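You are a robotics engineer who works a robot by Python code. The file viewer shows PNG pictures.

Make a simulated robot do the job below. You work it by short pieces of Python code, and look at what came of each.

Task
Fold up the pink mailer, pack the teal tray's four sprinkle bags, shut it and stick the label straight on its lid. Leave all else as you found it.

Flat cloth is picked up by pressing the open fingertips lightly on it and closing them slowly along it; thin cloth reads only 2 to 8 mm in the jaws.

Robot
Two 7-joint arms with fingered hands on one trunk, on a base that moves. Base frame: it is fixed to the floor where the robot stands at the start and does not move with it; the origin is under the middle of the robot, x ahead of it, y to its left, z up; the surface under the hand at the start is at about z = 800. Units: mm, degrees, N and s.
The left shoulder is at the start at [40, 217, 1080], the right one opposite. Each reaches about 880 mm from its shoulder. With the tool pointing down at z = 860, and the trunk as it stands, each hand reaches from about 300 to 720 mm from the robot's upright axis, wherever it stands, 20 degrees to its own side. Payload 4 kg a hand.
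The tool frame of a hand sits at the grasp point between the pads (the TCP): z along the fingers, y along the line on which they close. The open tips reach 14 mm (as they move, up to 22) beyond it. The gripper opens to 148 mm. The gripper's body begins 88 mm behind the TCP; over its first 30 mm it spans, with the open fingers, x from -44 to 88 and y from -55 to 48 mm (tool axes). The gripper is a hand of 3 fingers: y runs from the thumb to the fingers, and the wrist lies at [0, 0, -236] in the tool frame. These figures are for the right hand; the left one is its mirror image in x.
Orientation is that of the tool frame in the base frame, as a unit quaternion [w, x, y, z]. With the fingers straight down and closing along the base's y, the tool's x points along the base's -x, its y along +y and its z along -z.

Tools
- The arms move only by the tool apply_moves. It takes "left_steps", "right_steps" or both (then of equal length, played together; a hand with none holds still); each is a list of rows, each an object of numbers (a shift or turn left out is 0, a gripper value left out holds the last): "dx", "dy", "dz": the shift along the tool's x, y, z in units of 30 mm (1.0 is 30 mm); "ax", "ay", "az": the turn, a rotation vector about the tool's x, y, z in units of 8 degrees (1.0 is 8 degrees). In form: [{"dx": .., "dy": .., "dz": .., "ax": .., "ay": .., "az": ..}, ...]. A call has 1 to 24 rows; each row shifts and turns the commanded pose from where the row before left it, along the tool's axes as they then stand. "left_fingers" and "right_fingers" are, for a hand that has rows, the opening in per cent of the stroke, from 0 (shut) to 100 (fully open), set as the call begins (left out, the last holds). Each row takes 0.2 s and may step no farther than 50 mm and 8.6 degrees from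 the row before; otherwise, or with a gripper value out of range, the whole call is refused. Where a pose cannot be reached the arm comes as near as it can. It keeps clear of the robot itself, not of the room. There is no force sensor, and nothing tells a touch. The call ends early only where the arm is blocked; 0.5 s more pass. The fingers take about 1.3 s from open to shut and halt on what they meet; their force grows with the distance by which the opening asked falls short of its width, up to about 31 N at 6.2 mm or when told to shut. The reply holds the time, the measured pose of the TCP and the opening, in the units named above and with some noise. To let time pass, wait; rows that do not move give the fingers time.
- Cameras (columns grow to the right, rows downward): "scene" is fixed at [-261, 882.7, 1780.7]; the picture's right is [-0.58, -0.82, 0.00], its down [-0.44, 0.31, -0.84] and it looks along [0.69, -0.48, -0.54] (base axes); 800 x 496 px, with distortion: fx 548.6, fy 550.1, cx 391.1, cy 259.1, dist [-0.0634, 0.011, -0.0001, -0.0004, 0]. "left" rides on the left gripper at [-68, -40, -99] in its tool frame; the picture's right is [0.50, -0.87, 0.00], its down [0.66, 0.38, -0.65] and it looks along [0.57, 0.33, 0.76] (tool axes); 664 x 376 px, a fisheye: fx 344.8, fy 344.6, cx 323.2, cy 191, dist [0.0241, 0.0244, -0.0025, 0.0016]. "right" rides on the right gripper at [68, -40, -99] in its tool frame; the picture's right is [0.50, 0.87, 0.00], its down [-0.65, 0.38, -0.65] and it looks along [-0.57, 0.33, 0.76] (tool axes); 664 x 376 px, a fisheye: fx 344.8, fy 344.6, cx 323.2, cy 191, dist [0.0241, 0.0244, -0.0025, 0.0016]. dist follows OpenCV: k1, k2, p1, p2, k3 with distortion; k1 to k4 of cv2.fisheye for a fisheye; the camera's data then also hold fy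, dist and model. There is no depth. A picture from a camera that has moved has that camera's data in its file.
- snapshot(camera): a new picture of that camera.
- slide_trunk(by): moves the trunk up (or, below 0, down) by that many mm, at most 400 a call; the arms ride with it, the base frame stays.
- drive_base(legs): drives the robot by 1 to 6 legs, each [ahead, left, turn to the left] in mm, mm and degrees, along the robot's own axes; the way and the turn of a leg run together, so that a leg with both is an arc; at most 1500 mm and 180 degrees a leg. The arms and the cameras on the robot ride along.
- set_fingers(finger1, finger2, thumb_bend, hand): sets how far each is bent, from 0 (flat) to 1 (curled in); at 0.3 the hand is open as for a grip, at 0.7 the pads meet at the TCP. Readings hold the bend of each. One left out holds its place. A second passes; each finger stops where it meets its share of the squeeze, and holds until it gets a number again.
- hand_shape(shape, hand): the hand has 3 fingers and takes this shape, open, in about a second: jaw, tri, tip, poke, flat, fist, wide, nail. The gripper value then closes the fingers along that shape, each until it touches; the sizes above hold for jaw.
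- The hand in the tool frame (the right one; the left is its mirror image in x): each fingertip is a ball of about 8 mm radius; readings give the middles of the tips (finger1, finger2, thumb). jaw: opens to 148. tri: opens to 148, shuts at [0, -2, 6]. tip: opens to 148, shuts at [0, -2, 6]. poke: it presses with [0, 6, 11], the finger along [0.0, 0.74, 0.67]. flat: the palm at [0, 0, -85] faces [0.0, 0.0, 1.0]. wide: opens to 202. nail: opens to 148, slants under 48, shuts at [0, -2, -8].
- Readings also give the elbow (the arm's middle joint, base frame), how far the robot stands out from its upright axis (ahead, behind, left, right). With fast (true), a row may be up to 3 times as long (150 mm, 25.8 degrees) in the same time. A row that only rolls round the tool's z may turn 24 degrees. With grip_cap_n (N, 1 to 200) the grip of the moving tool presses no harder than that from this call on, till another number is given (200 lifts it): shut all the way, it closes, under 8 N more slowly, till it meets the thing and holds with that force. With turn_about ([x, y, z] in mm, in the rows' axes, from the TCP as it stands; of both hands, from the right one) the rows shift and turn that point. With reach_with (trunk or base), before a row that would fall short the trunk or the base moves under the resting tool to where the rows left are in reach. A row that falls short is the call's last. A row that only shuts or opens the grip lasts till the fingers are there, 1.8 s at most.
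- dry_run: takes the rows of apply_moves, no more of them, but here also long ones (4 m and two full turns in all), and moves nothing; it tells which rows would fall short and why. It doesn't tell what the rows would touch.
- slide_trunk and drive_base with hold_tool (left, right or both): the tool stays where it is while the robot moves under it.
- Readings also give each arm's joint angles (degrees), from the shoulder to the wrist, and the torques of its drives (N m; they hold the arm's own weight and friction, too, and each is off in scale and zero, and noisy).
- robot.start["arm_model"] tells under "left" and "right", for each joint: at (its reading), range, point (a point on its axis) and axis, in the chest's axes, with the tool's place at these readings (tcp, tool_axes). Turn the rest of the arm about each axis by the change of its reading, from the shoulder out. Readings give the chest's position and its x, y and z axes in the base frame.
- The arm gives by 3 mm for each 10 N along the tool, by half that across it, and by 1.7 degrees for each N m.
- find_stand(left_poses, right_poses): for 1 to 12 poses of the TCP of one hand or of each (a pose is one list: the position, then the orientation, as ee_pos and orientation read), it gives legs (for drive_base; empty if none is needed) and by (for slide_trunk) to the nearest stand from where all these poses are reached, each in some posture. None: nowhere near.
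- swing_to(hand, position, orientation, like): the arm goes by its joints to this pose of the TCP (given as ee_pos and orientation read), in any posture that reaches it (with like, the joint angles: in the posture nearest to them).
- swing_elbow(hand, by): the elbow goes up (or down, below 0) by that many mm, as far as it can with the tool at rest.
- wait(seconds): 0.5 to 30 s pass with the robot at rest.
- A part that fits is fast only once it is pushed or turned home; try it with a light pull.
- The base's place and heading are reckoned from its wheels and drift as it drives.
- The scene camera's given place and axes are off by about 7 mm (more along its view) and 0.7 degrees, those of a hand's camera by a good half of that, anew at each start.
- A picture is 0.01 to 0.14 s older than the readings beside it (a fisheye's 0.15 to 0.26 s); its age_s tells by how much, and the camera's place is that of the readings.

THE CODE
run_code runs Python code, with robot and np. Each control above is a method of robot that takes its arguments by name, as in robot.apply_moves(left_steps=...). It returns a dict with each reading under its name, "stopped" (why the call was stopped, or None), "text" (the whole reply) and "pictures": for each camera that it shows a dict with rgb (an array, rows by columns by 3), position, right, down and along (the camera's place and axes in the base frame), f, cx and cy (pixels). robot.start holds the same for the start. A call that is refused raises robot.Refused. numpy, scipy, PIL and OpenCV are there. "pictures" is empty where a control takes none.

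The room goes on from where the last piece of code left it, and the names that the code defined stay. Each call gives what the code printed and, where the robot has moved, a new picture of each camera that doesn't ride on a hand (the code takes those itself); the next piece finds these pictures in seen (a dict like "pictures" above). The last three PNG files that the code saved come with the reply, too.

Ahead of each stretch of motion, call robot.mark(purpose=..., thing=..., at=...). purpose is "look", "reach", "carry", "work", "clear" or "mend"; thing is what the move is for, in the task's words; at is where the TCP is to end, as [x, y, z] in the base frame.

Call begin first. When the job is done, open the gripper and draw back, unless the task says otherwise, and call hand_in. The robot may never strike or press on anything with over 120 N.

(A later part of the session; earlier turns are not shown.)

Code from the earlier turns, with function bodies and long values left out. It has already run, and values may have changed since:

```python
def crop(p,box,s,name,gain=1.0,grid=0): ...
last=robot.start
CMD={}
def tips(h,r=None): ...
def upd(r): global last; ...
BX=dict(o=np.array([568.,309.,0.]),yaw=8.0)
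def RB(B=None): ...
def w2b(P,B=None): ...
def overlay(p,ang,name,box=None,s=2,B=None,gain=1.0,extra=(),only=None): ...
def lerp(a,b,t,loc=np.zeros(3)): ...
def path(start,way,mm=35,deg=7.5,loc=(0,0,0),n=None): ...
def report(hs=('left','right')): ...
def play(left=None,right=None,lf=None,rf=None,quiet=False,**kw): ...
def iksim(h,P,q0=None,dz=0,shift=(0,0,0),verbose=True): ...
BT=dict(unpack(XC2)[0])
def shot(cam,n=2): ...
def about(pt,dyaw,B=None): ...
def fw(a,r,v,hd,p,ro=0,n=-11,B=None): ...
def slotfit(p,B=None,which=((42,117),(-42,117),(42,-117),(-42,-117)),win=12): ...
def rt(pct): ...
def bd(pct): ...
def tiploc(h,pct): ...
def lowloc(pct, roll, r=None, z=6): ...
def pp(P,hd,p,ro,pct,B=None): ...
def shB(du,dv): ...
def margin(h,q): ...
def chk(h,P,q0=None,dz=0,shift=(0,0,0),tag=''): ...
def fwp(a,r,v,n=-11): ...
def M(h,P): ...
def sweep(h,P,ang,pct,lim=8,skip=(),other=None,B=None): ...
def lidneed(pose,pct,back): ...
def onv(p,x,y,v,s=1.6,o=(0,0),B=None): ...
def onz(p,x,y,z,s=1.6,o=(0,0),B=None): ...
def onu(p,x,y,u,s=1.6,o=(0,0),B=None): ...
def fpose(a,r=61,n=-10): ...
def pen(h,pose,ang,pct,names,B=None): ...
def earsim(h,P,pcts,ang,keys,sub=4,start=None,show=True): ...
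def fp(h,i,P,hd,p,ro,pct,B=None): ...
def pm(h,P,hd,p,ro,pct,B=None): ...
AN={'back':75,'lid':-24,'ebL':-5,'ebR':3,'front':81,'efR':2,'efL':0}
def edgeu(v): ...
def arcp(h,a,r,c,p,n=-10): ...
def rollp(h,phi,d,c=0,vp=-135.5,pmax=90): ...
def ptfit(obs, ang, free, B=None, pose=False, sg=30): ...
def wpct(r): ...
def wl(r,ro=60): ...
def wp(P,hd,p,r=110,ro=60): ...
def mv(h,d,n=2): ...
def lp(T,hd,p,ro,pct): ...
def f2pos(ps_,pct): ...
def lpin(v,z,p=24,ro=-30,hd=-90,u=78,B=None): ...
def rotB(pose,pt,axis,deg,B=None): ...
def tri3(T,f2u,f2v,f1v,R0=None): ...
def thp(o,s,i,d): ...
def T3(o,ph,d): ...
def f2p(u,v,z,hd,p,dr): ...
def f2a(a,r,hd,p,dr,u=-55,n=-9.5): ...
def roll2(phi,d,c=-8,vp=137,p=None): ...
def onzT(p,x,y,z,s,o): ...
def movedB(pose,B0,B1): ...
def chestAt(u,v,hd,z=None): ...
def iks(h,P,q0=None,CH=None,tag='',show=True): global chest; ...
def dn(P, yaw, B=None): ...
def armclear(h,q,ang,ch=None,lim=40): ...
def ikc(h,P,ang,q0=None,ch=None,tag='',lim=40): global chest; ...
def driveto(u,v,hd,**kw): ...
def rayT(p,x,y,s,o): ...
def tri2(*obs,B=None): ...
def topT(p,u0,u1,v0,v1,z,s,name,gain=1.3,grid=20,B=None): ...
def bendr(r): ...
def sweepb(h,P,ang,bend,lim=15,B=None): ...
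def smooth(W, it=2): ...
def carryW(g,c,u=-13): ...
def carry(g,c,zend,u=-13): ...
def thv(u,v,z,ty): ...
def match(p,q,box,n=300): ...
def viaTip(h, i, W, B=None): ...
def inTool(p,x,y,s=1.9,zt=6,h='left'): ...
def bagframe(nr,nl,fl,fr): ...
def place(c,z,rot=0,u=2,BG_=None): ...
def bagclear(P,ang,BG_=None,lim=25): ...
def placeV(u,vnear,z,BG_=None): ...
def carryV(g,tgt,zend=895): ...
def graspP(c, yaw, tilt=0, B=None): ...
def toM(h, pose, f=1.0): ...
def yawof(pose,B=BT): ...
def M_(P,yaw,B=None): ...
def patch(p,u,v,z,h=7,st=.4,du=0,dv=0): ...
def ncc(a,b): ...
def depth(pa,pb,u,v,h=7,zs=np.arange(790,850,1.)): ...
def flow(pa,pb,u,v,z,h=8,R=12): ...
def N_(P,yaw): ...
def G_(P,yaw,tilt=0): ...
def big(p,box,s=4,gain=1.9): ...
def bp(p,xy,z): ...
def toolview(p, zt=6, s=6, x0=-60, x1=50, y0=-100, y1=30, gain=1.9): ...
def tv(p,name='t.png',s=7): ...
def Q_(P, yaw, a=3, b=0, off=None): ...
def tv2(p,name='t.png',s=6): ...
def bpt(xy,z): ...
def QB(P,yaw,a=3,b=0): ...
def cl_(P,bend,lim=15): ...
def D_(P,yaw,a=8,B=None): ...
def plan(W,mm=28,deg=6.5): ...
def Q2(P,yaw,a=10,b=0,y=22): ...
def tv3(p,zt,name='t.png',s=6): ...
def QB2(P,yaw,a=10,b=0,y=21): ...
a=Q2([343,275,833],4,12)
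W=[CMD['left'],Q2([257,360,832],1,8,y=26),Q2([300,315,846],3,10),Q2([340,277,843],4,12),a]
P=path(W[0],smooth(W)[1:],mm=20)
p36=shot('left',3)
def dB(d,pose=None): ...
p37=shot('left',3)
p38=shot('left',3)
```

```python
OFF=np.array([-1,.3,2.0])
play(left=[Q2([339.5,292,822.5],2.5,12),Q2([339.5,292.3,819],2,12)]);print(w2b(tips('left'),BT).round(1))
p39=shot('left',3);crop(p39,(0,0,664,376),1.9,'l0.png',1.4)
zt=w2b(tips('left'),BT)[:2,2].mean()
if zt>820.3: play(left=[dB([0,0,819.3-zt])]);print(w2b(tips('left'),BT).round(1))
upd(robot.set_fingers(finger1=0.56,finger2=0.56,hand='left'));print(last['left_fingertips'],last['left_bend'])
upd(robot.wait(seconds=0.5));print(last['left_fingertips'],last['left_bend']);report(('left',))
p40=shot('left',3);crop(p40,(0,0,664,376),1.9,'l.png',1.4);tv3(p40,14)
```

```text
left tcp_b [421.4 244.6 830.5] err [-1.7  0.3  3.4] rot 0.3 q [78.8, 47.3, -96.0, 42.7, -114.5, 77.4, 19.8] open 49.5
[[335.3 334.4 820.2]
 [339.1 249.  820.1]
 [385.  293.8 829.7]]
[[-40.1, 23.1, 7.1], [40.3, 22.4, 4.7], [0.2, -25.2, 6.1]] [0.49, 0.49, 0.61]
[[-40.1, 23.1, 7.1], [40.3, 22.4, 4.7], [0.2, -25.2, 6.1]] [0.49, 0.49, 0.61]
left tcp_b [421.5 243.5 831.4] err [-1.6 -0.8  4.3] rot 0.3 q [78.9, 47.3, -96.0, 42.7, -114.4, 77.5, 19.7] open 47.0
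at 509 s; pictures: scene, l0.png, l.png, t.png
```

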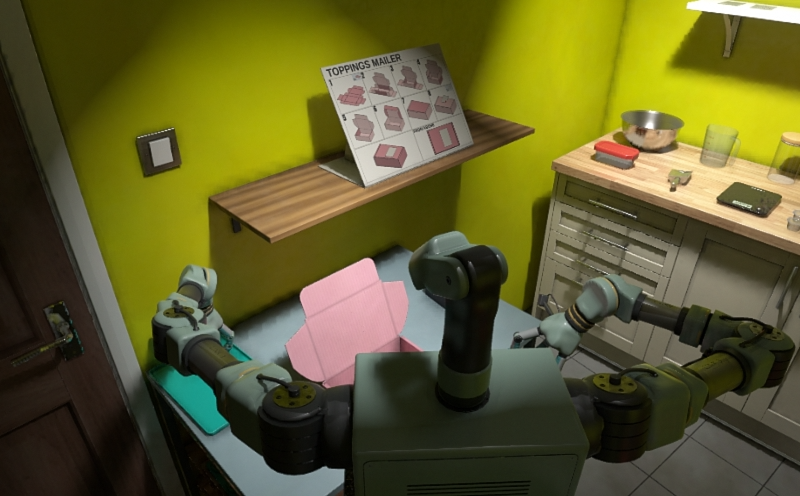

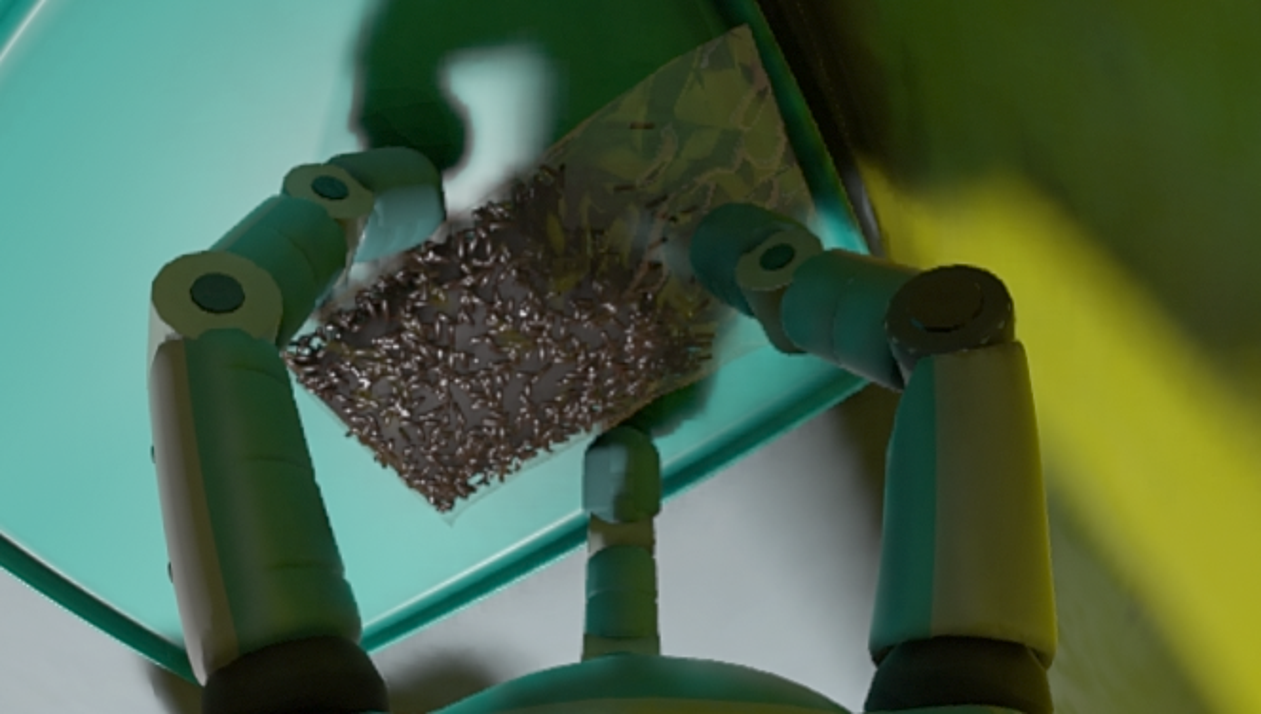

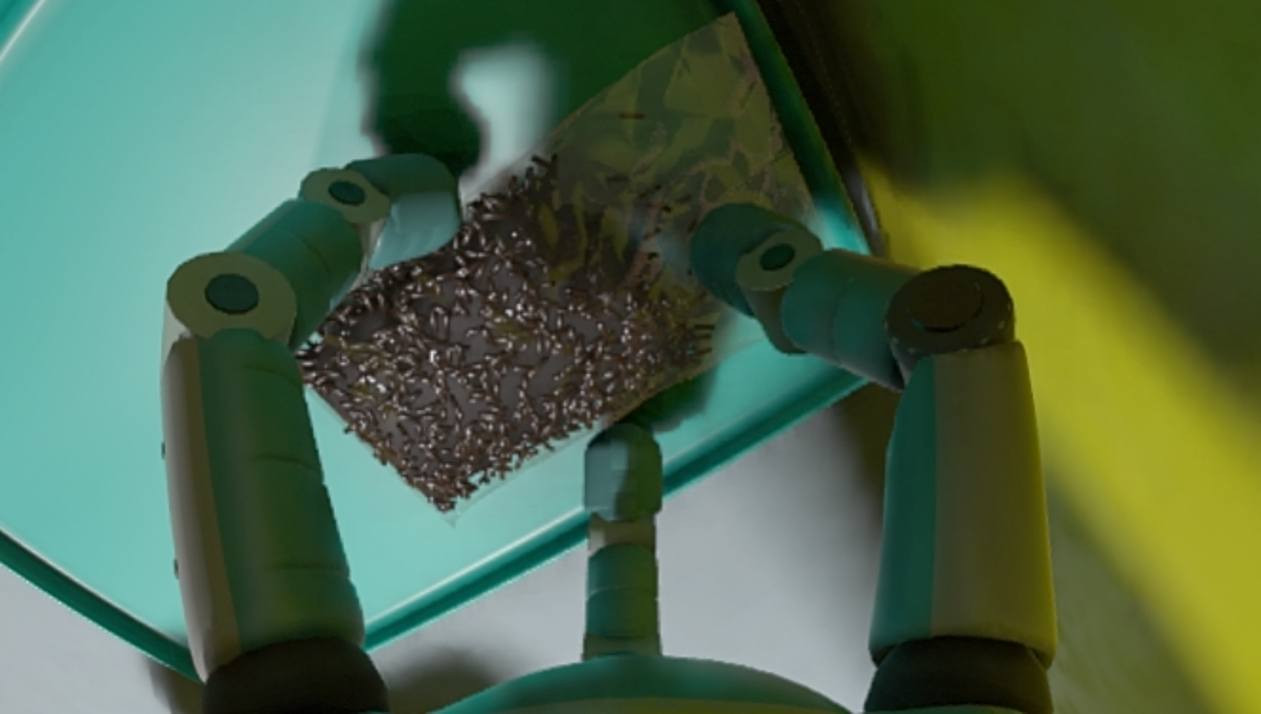

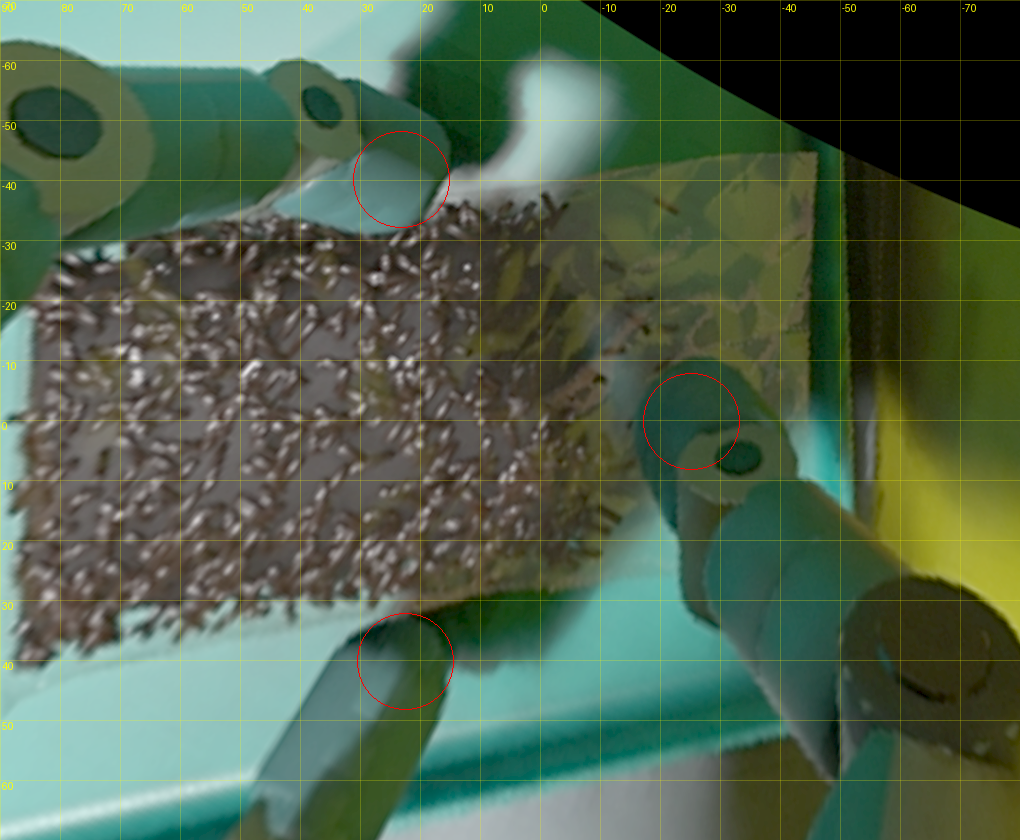

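```python
g=CMD['left'];robot.mark(purpose='carry',thing='fourth sprinkle bag',at=list(g[0]+[0,0,36]))
play(left=[(g[0]+RB(BT)@np.array([-z*z/90,z*z/300,z]),g[1]) for z in (2,5,9,14,20,28,36)])
print(last['left_fingertips'],last['left_bend'])
p41=shot('left',3);crop(p41,(0,0,664,376),1.9,'l.png',1.4);tv3(p41,14)
```

```text
left tcp_b [407.  250.8 863.8] err [-1.6  2.2  0.7] rot 0.3 q [83.6, 53.0, -98.0, 55.6, -118.4, 81.6, 25.5] open 46.3
[[-39.4, 22.1, 6.9], [39.0, 21.8, 5.6], [0.2, -25.2, 6.1]] [0.5, 0.5, 0.61]
at 511 s; pictures: scene, l.png, t.png
```

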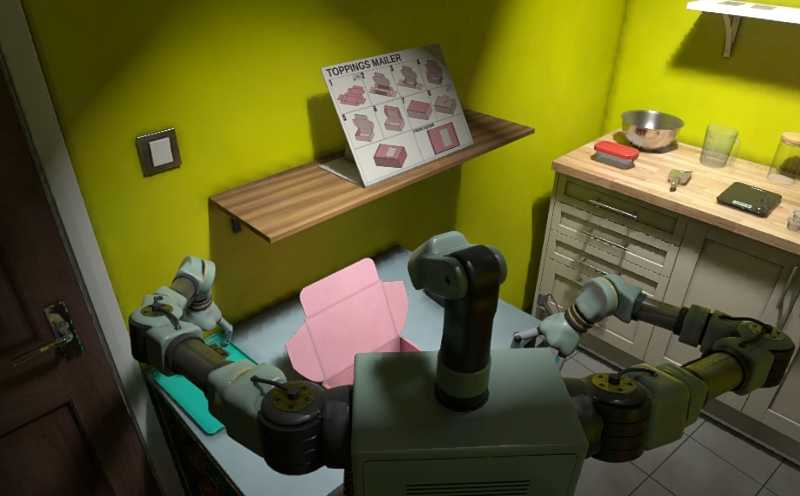

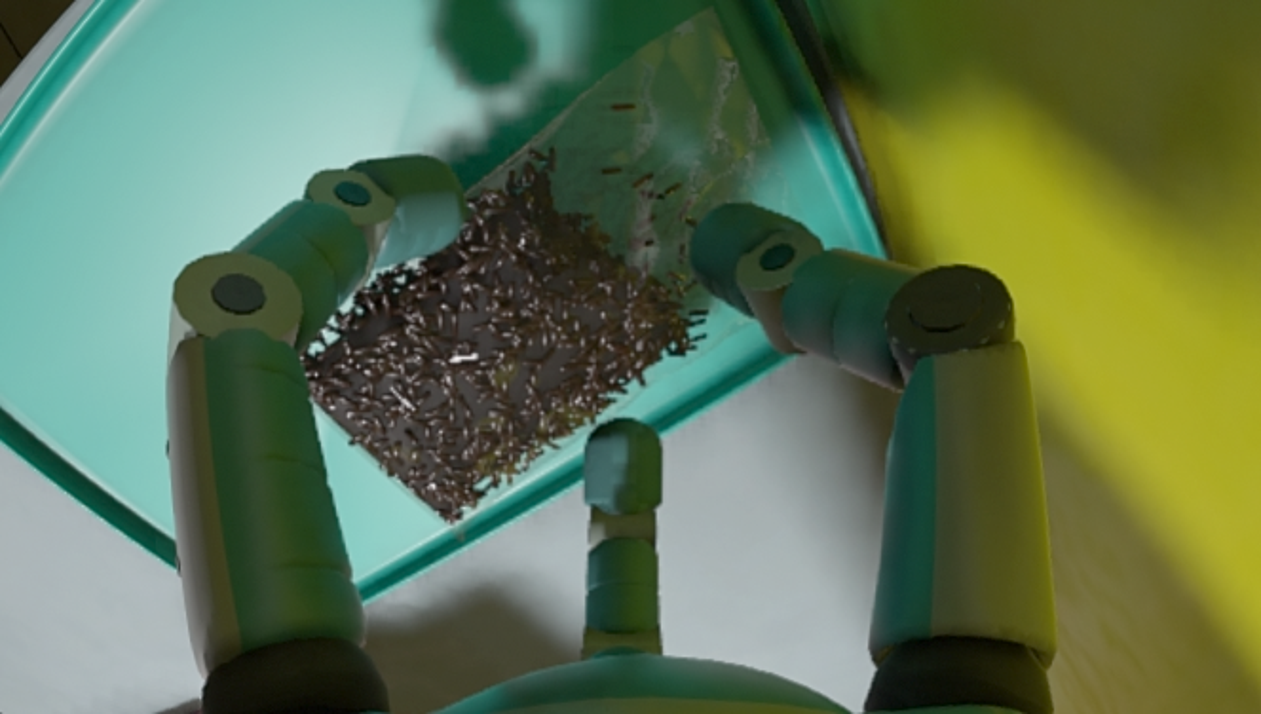

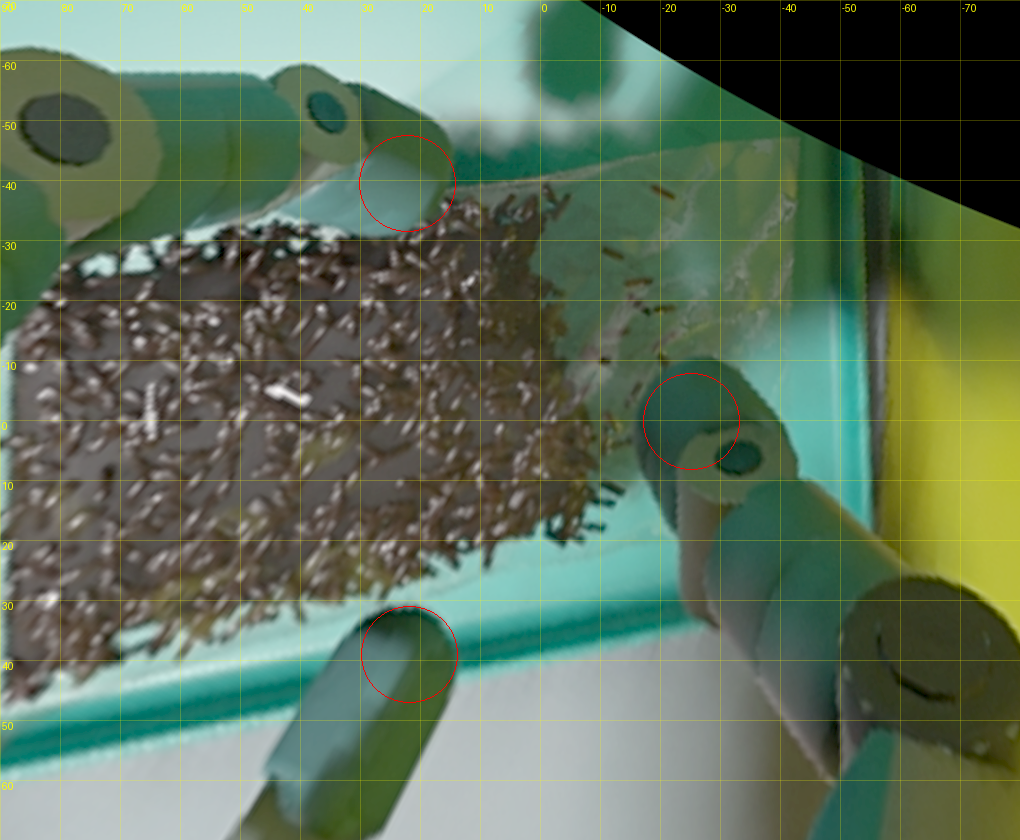

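```python
g=CMD['left'];tg=QB2([-8,42,843],0,12);bend=(.5,.5,.61)
W=[g,D_([295,330,897],2,8),D_([140,366,920],1,3),D_([14,360,928],0,0),D_([-24,295,932],0,0),D_([-56,228,934],0,0),D_([-58,150,936],0,3),(tg[0]+[0,0,84]+RB()@np.array([0,12,0]),lerp(D_([0,0,0],0,4),tg,.6)[1]),(tg[0]+[0,0,62],tg[1]),(tg[0]+[0,0,30],tg[1])]
P=path(W[0],smooth(W)[1:],mm=27);o=iksim('left',P,None,0,(0,0,0),False);ikc('left',P,AN);c=cl_(P+[tg],bend,25);print(c,bagclear(P,AN))
if min([v[0] for v in c.values()]+[99])>=10 and max(a[1] for a in o)<1:
    robot.mark(purpose='carry',thing='fourth sprinkle bag',at=list(tg[0]))
    play(left=[lerp(g,P[0],.35)]+P)
    print(last['left_fingertips'],last['left_elbow'])
    p42=shot('left',2);overlay(p42,AN,'o.png',(0,0,664,376),1.9)
    ps=shot('scene',4);topT(ps,90,440,150,460,812,2.5,'t.png')
```

```text
left 25 worst 0.0 marg 5 q4 61..139 [  96.   27. -113.  119. -132.   93.  108.] elb [ 121.  249. 1211.] {}
{'f11~sL': (13, 25), 'f12~sL': (21, 24), 'f11~iL': (13, 25), 'f12~iL': (17, 25), 'th1~back': (25, 25), 'th1~lid': (25, 25), 'f11~efL': (17, 25), 'f12~efL': (20, 25), 'f11~oL': (20, 25), 'f12~oL': (24, 25)} {'wL': (25, 16), 'lid': (14, 24), 'front': (23, 24), 'back': (13, 24)}
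left tcp_b [ 10.5  37.7 886. ] err [-1.3 -3.8  5.5] rot 0.4 q [88.9, 28.0, -103.4, 118.8, -139.7, 105.1, 101.6] open 46.3
[[-39.4, 22.1, 6.9], [39.0, 21.8, 5.6], [0.2, -25.2, 6.1]] [581.7, 626.3, 1178.2]
at 517 s; pictures: scene, o.png, t.png
```

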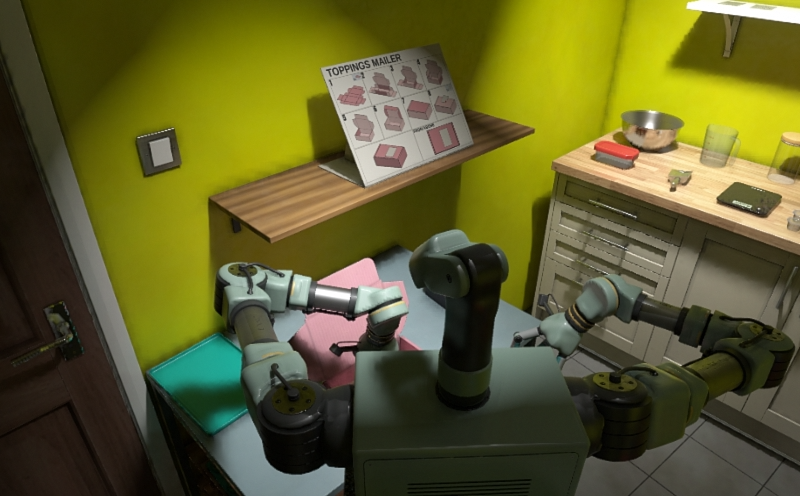

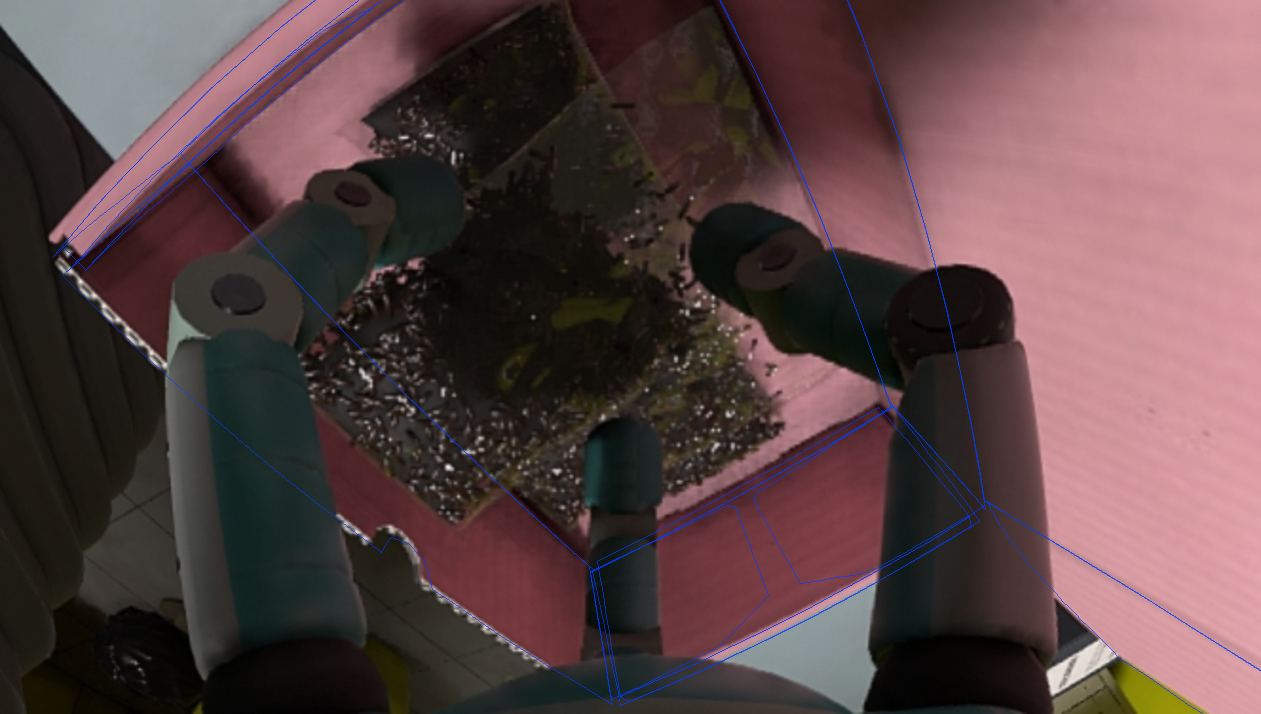

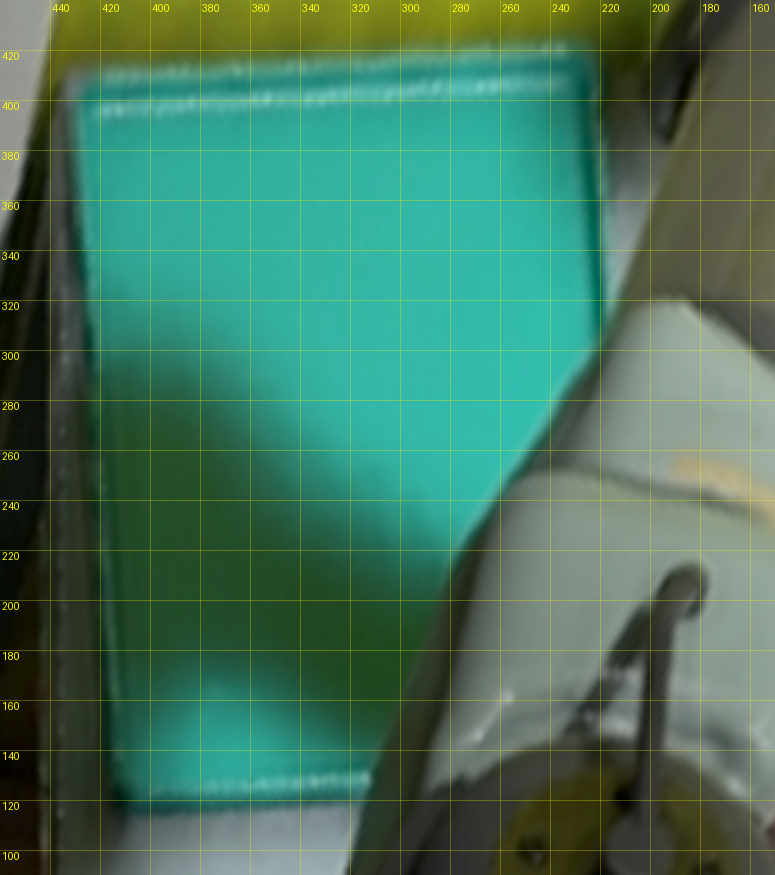

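```python
tg=QB2([-6,44,842],0,12)
play(left=path(CMD['left'],[(tg[0]+[0,0,8],tg[1])],mm=12)+[(tg[0]+[0,0,3],tg[1]),tg]);print(w2b(tips('left')).round(1))
robot.mark(purpose='clear',thing='fourth sprinkle bag',at=list(tg[0]+[0,0,70]))
upd(robot.set_fingers(finger1=0.46,finger2=0.46,hand='left'));print(last['left_fingertips'],last['left_bend'])
p43=shot('left',2);crop(p43,(0,0,664,376),1.9,'l.png',1.6)
play(left=path(CMD['left'],[(tg[0]+[0,0,45],tg[1]),D_([-62,85,945],0,4)],mm=28))
p44=shot('left',3);overlay(p44,AN,'o.png',(0,0,664,376),1.9,gain=1.6);topT(p44,-100,100,-135,135,825,4,'t.png',gain=1.9,B=BX)
```

```text
left tcp_b [ 14.   43.  852.5] err [ 0.2 -0.5  3. ] rot 0.3 q [85.2, 28.4, -105.2, 117.8, -143.1, 102.7, 102.6] open 46.3
[[ -6.3  82.3 841.3]
 [ -5.6   3.8 842.2]
 [ 40.   42.9 851.8]]
[[-44.8, 26.6, 5.9], [45.9, 25.9, 5.4], [0.2, -25.2, 6.1]] [0.46, 0.46, 0.61]
left tcp_b [ -0.   37.6 948. ] err [-0.9  2.4  3. ] rot 0.1 q [92.9, 31.0, -95.0, 117.8, -126.6, 106.9, 94.7] open 52.8
at 521 s; pictures: scene, l.png, o.png, t.png
```

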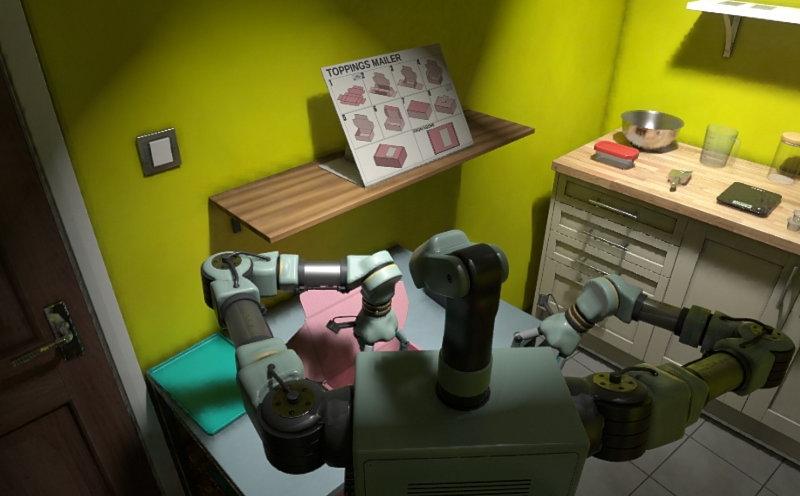

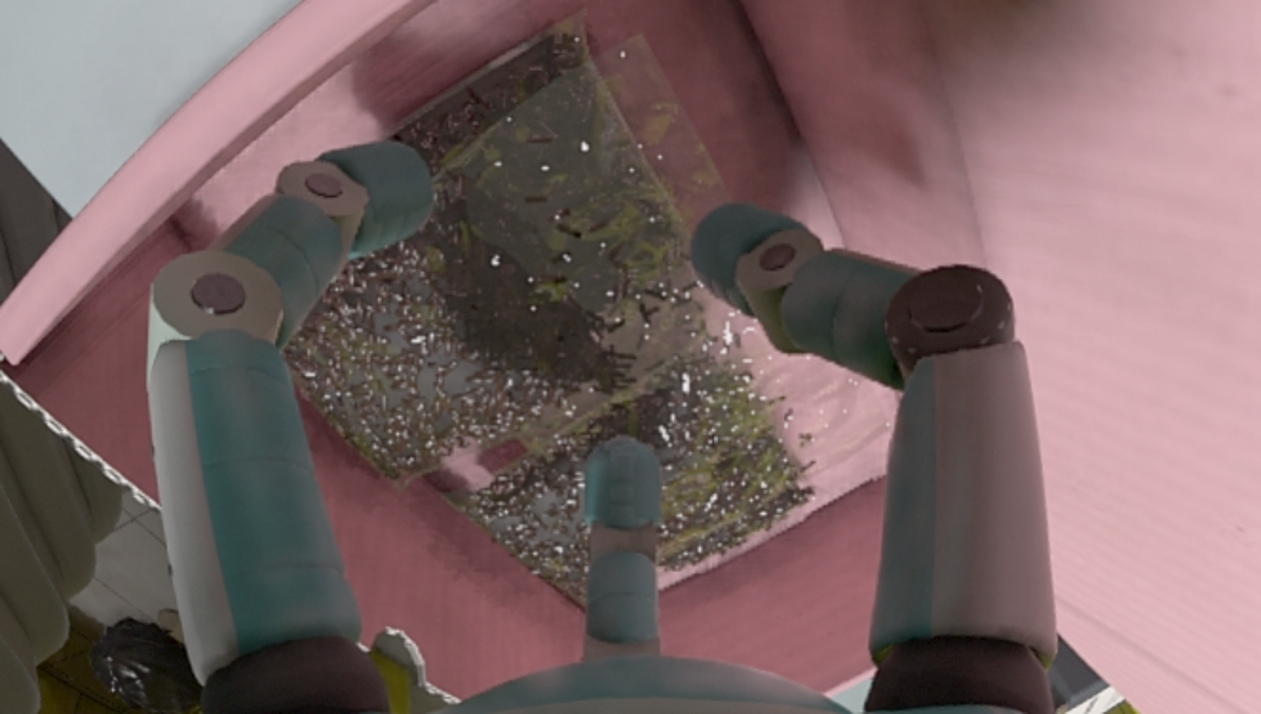

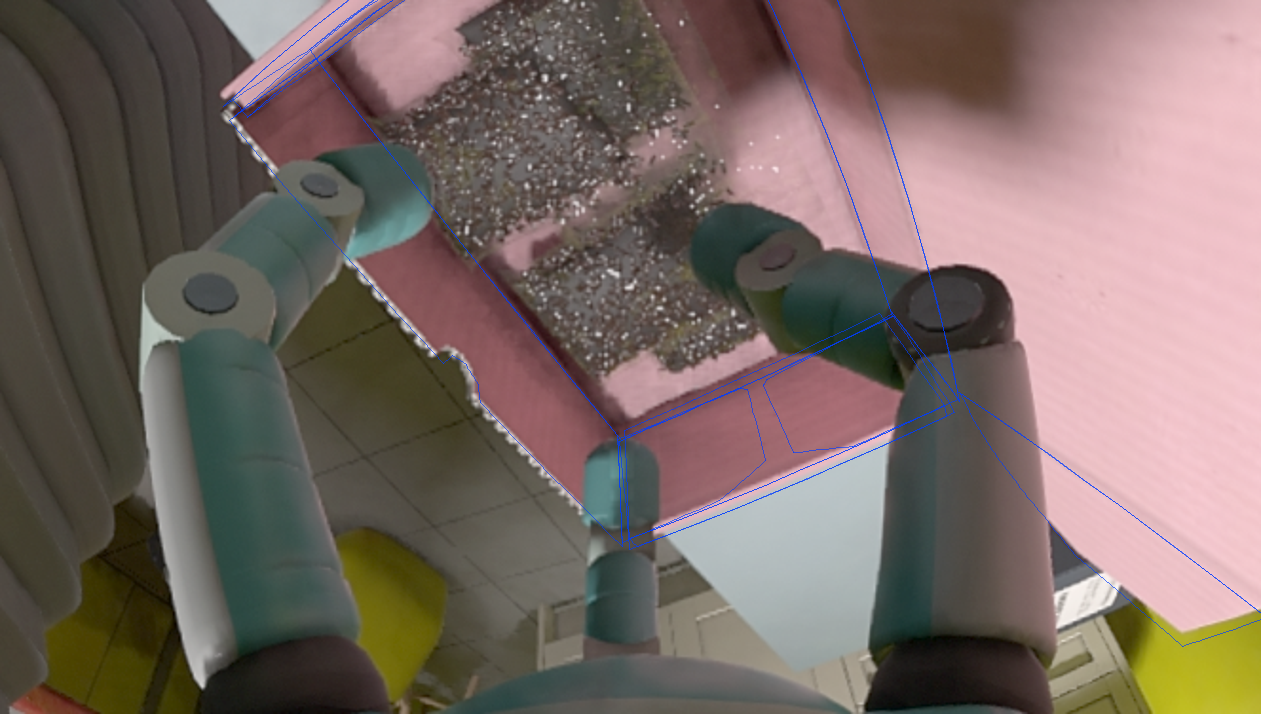

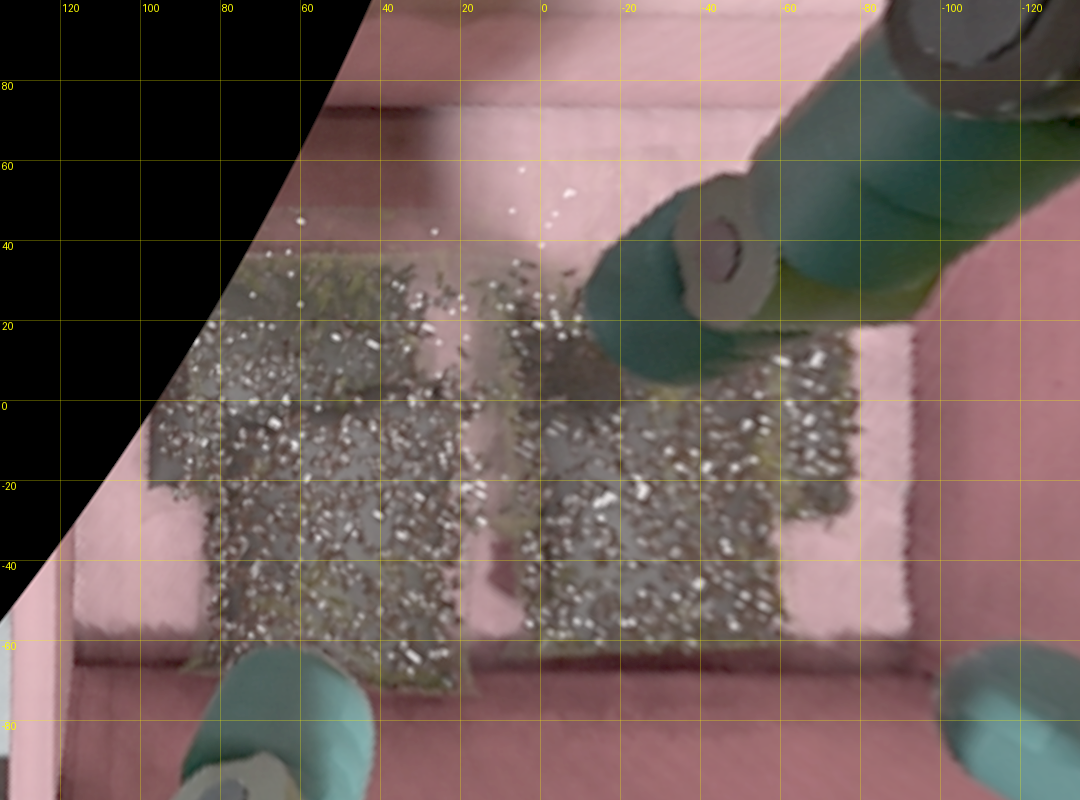

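```python
a=crop(p43,(130,0,430,330),3.6,'a.png',2.0,20);b=crop(p44,(170,0,430,240),4.2,'b.png',2.0,20)
print(w2b(p43['position']),w2b(p44['position']))
```

```text
[ 30.2 116.6 963.7] [  31.5  110.2 1055. ]
at 521 s; pictures: a.png, b.png
```

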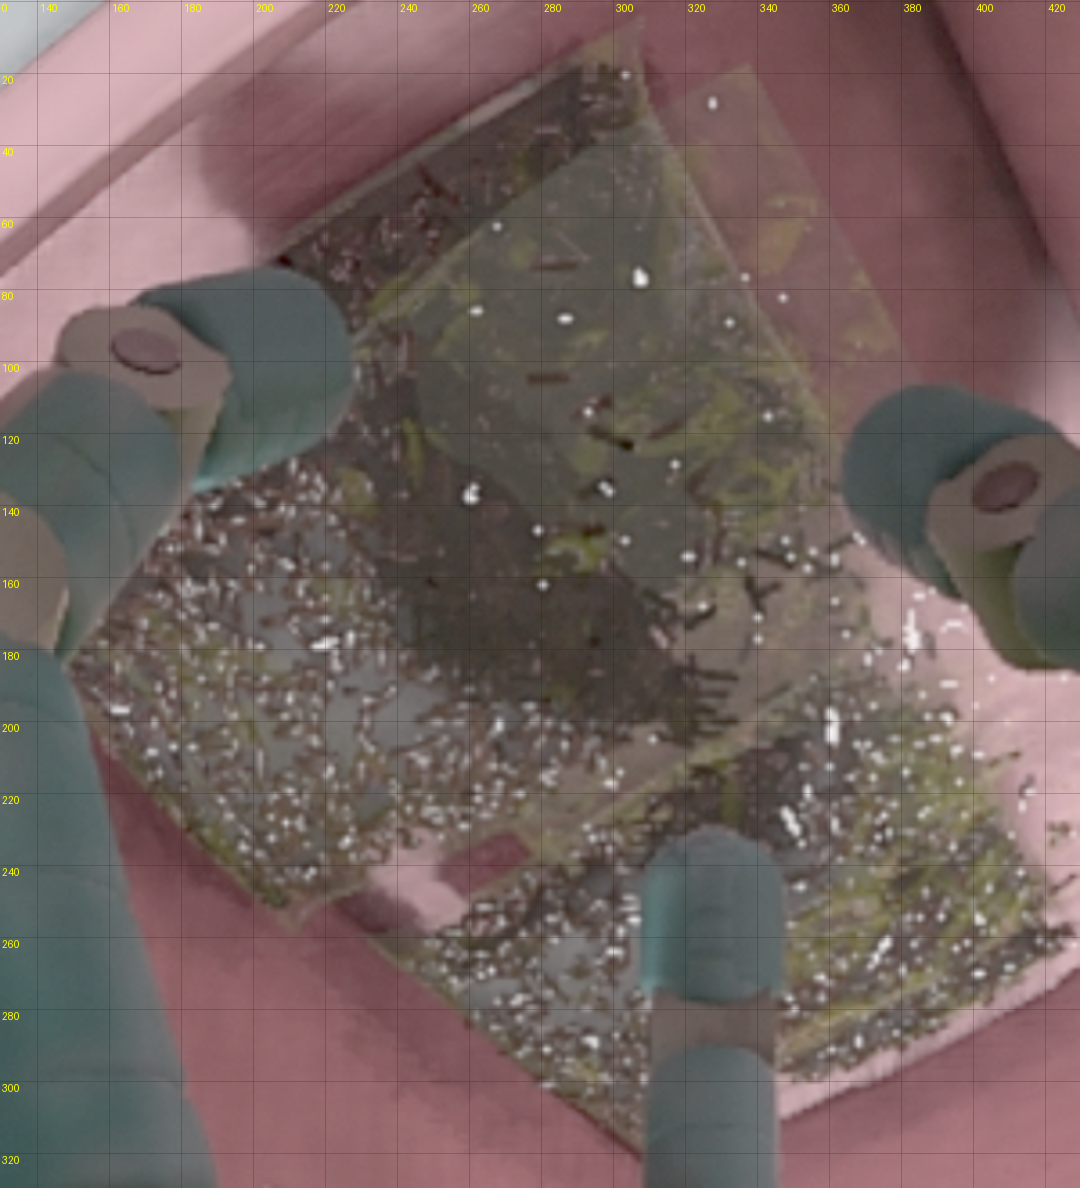

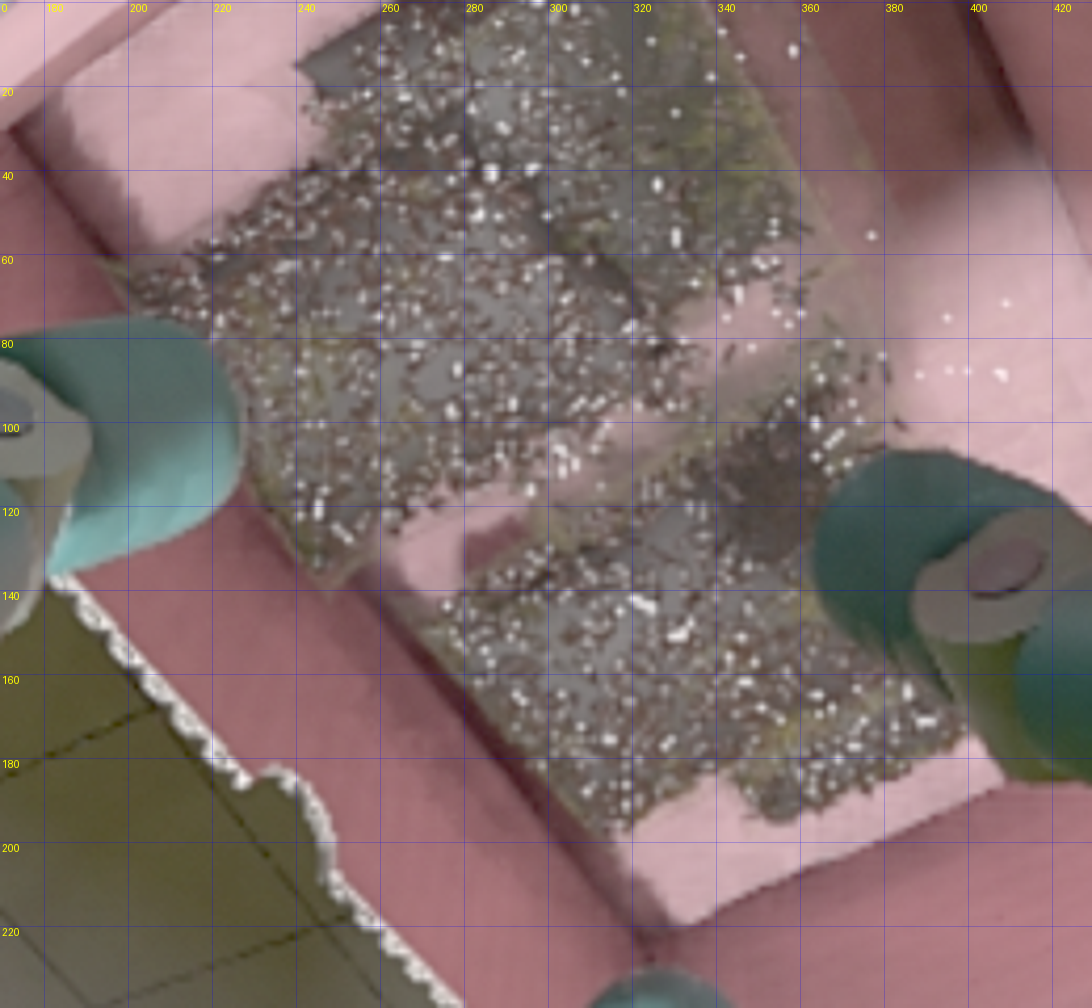

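```python
o1=(3.6,(130,0));o2=(4.2,(170,0))
print('bag4 right front',tri2((p43,297,933,*o1),(p44,328,603,*o2),B=BX))
print('bag3 right front',tri2((p43,640,1160,*o1),(p44,615,850,*o2),B=BX))
print('bag3 left front',tri2((p43,365,935,*o1),(p44,415,630,*o2),B=BX))
def onzB(p,x,y,s,o,z):
    c,d=rayT(p,x,y,s,o);return w2b(c+d*(z-c[2])/d[2]).round()
for z in (808,815,822):print('bag4 left front',z,onzB(p44,100,262,*o2,z))
for z in (835,845,855):print('bag4 lip left',z,onzB(p43,750,65,*o1,z),onzB(p43,895,350,*o1,z),'p44 lip edge',onzB(p44,810,30,*o2,z),onzB(p44,885,200,*o2,z))
print('floor corners',onzB(p44,10,130,*o2,803.5),onzB(p44,655,960,*o2,803.5))
```

```text
bag4 right front (array([-79.9,   9.6, 812.1]), [0.2, 0.2])
bag3 right front (array([-56., -58., 834.]), [0.2, 0.2])
bag3 left front (array([-75.4,  -7.5, 802. ]), [2.8, 2.8])
bag4 left front 808 [-75.  88. 808.]
bag4 left front 815 [-72.  89. 815.]
bag4 left front 822 [-69.  89. 822.]
bag4 lip left 835 [ 48.  90. 835.] [ 47.  54. 835.] p44 lip edge [ 48.  64. 835.] [ 46.  34. 835.]
bag4 lip left 845 [ 47.  92. 845.] [ 46.  59. 845.] p44 lip edge [ 47.  66. 845.] [ 45.  38. 845.]
bag4 lip left 855 [ 45.  94. 855.] [ 44.  64. 855.] p44 lip edge [ 46.  68. 855.] [ 45.  41. 855.]
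floor corners [-75. 117. 804.] [ -78. -117.  804.]
at 521 s; pictures: none, as the robot has not moved
```

```python
tg=QB2([-29,49,832.5],-3,10,2)
P=path(CMD['left'],[(tg[0]+[0,0,55],tg[1]),(tg[0]+[0,0,12],tg[1])],mm=24)+[(tg[0]+[0,0,4],tg[1]),tg]
c=cl_(P,(.46,.46,.61),12);print(c)
if min([v[0] for v in c.values()]+[99])>=1:
    robot.mark(purpose='mend',thing='fourth sprinkle bag',at=list(tg[0]))
    play(left=P);print(w2b(tips('left')).round(1))
    p45=shot('left',2);crop(p45,(0,0,664,376),1.9,'l.png',1.8);tv3(p45,15)
```

```text
{'f12~efL': (8, 4), 'f11~sL': (1, 6), 'f12~sL': (5, 3), 'f11~iL': (1, 5), 'f12~iL': (5, 3), 'f11~efL': (4, 5), 'f11~oL': (8, 6)}
left tcp_b [-10.   48.6 843.1] err [-1.2  0.9  3.8] rot 0.3 q [83.5, 29.2, -105.3, 121.9, -144.6, 100.0, 104.5] open 53.4
[[-32.2  95.8 830.7]
 [-37.1   4.9 835. ]
 [ 15.8  47.  841.5]]
at 523 s; pictures: scene, l.png, t.png
```

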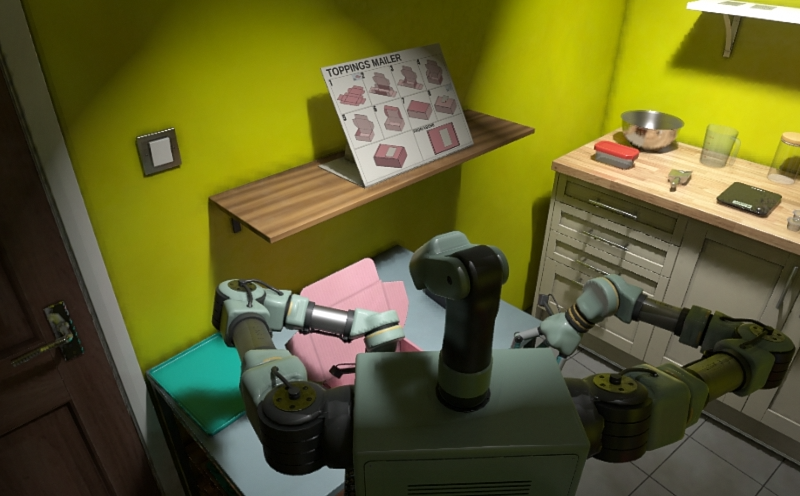

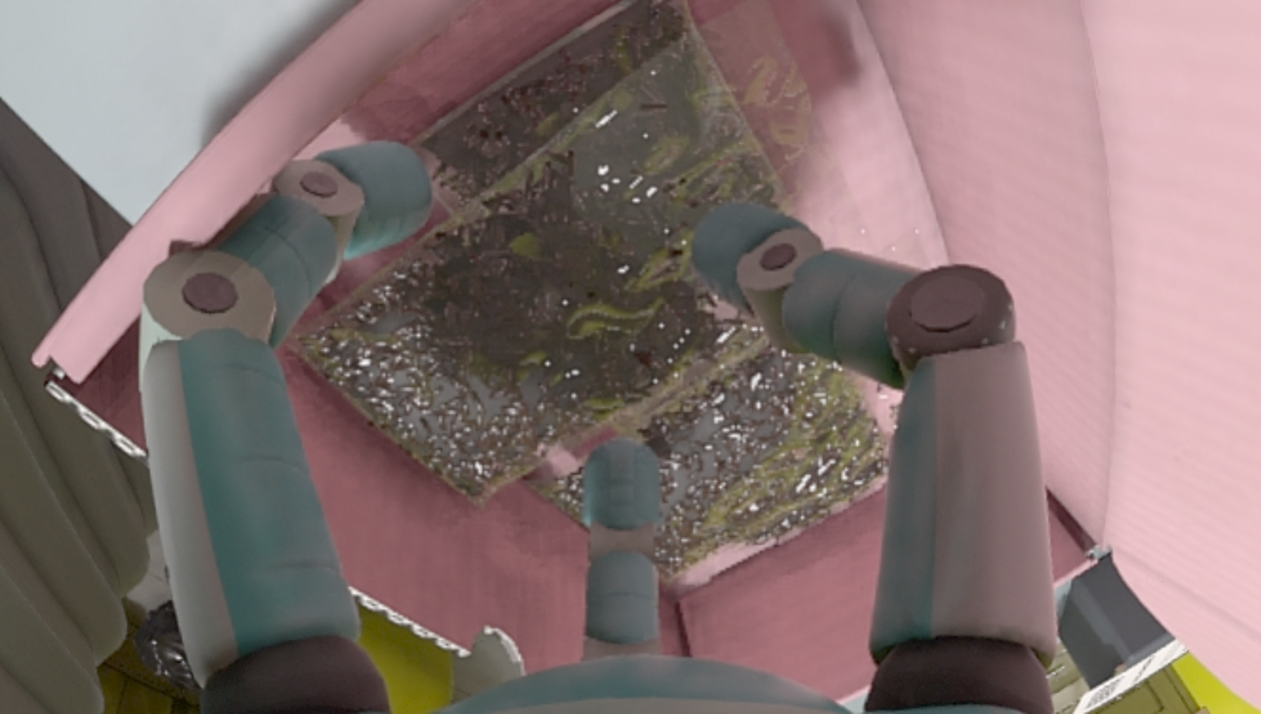

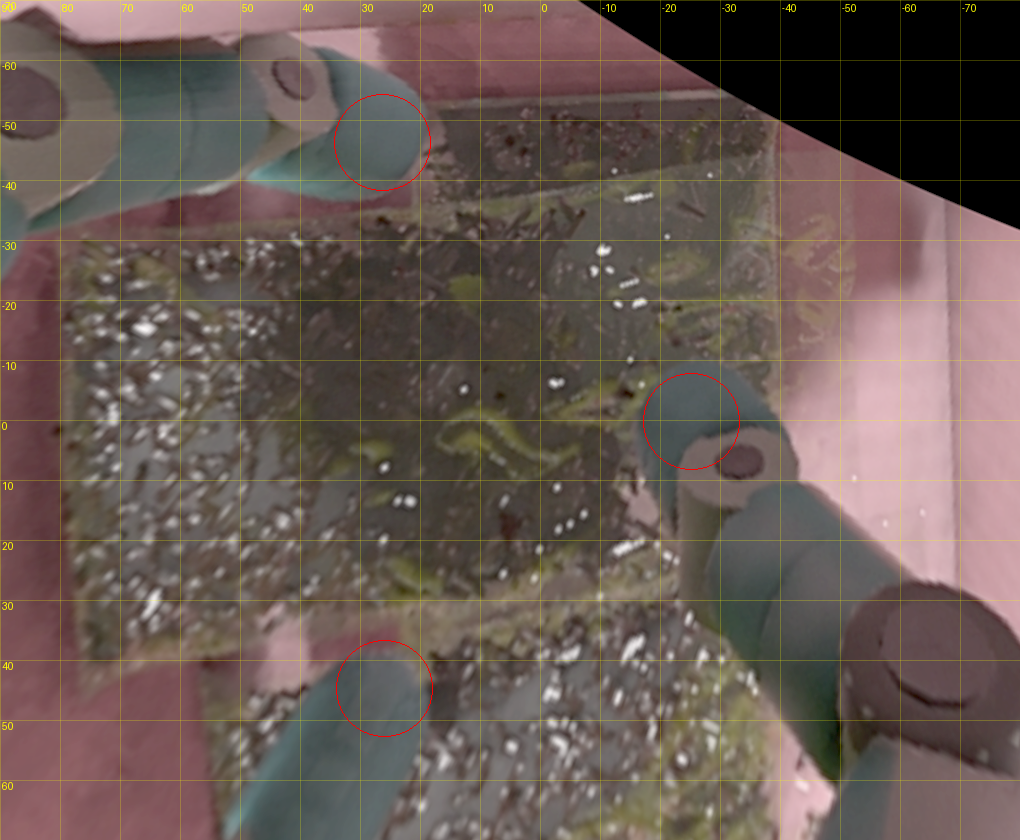

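```python
play(left=[QB2([-29,48,829.5],-3.5,10,0.5)]);print(w2b(tips('left')).round(1))
upd(robot.set_fingers(finger1=0.56,finger2=0.56,hand='left'));print(last['left_fingertips'],last['left_bend'])
upd(robot.wait(seconds=0.5));print(last['left_fingertips'],last['left_bend'])
p46=shot('left',2);crop(p46,(0,0,664,376),1.9,'l.png',1.8);tv3(p46,15)
```

```text
left tcp_b [-10.4  46.6 841. ] err [-1.6  0.2  4.6] rot 0.3 q [83.7, 28.0, -105.8, 120.6, -143.8, 100.6, 103.5] open 53.9
[[-32.2  94.1 829.7]
 [-38.    1.  830.5]
 [ 15.4  44.8 839.5]]
[[-39.6, 22.2, 5.9], [37.9, 19.9, 6.1], [0.3, -25.8, 6.8]] [0.5, 0.51, 0.61]
[[-39.6, 22.2, 5.9], [37.9, 19.9, 6.1], [0.3, -25.8, 6.8]] [0.5, 0.51, 0.61]
at 526 s; pictures: scene, l.png, t.png
```

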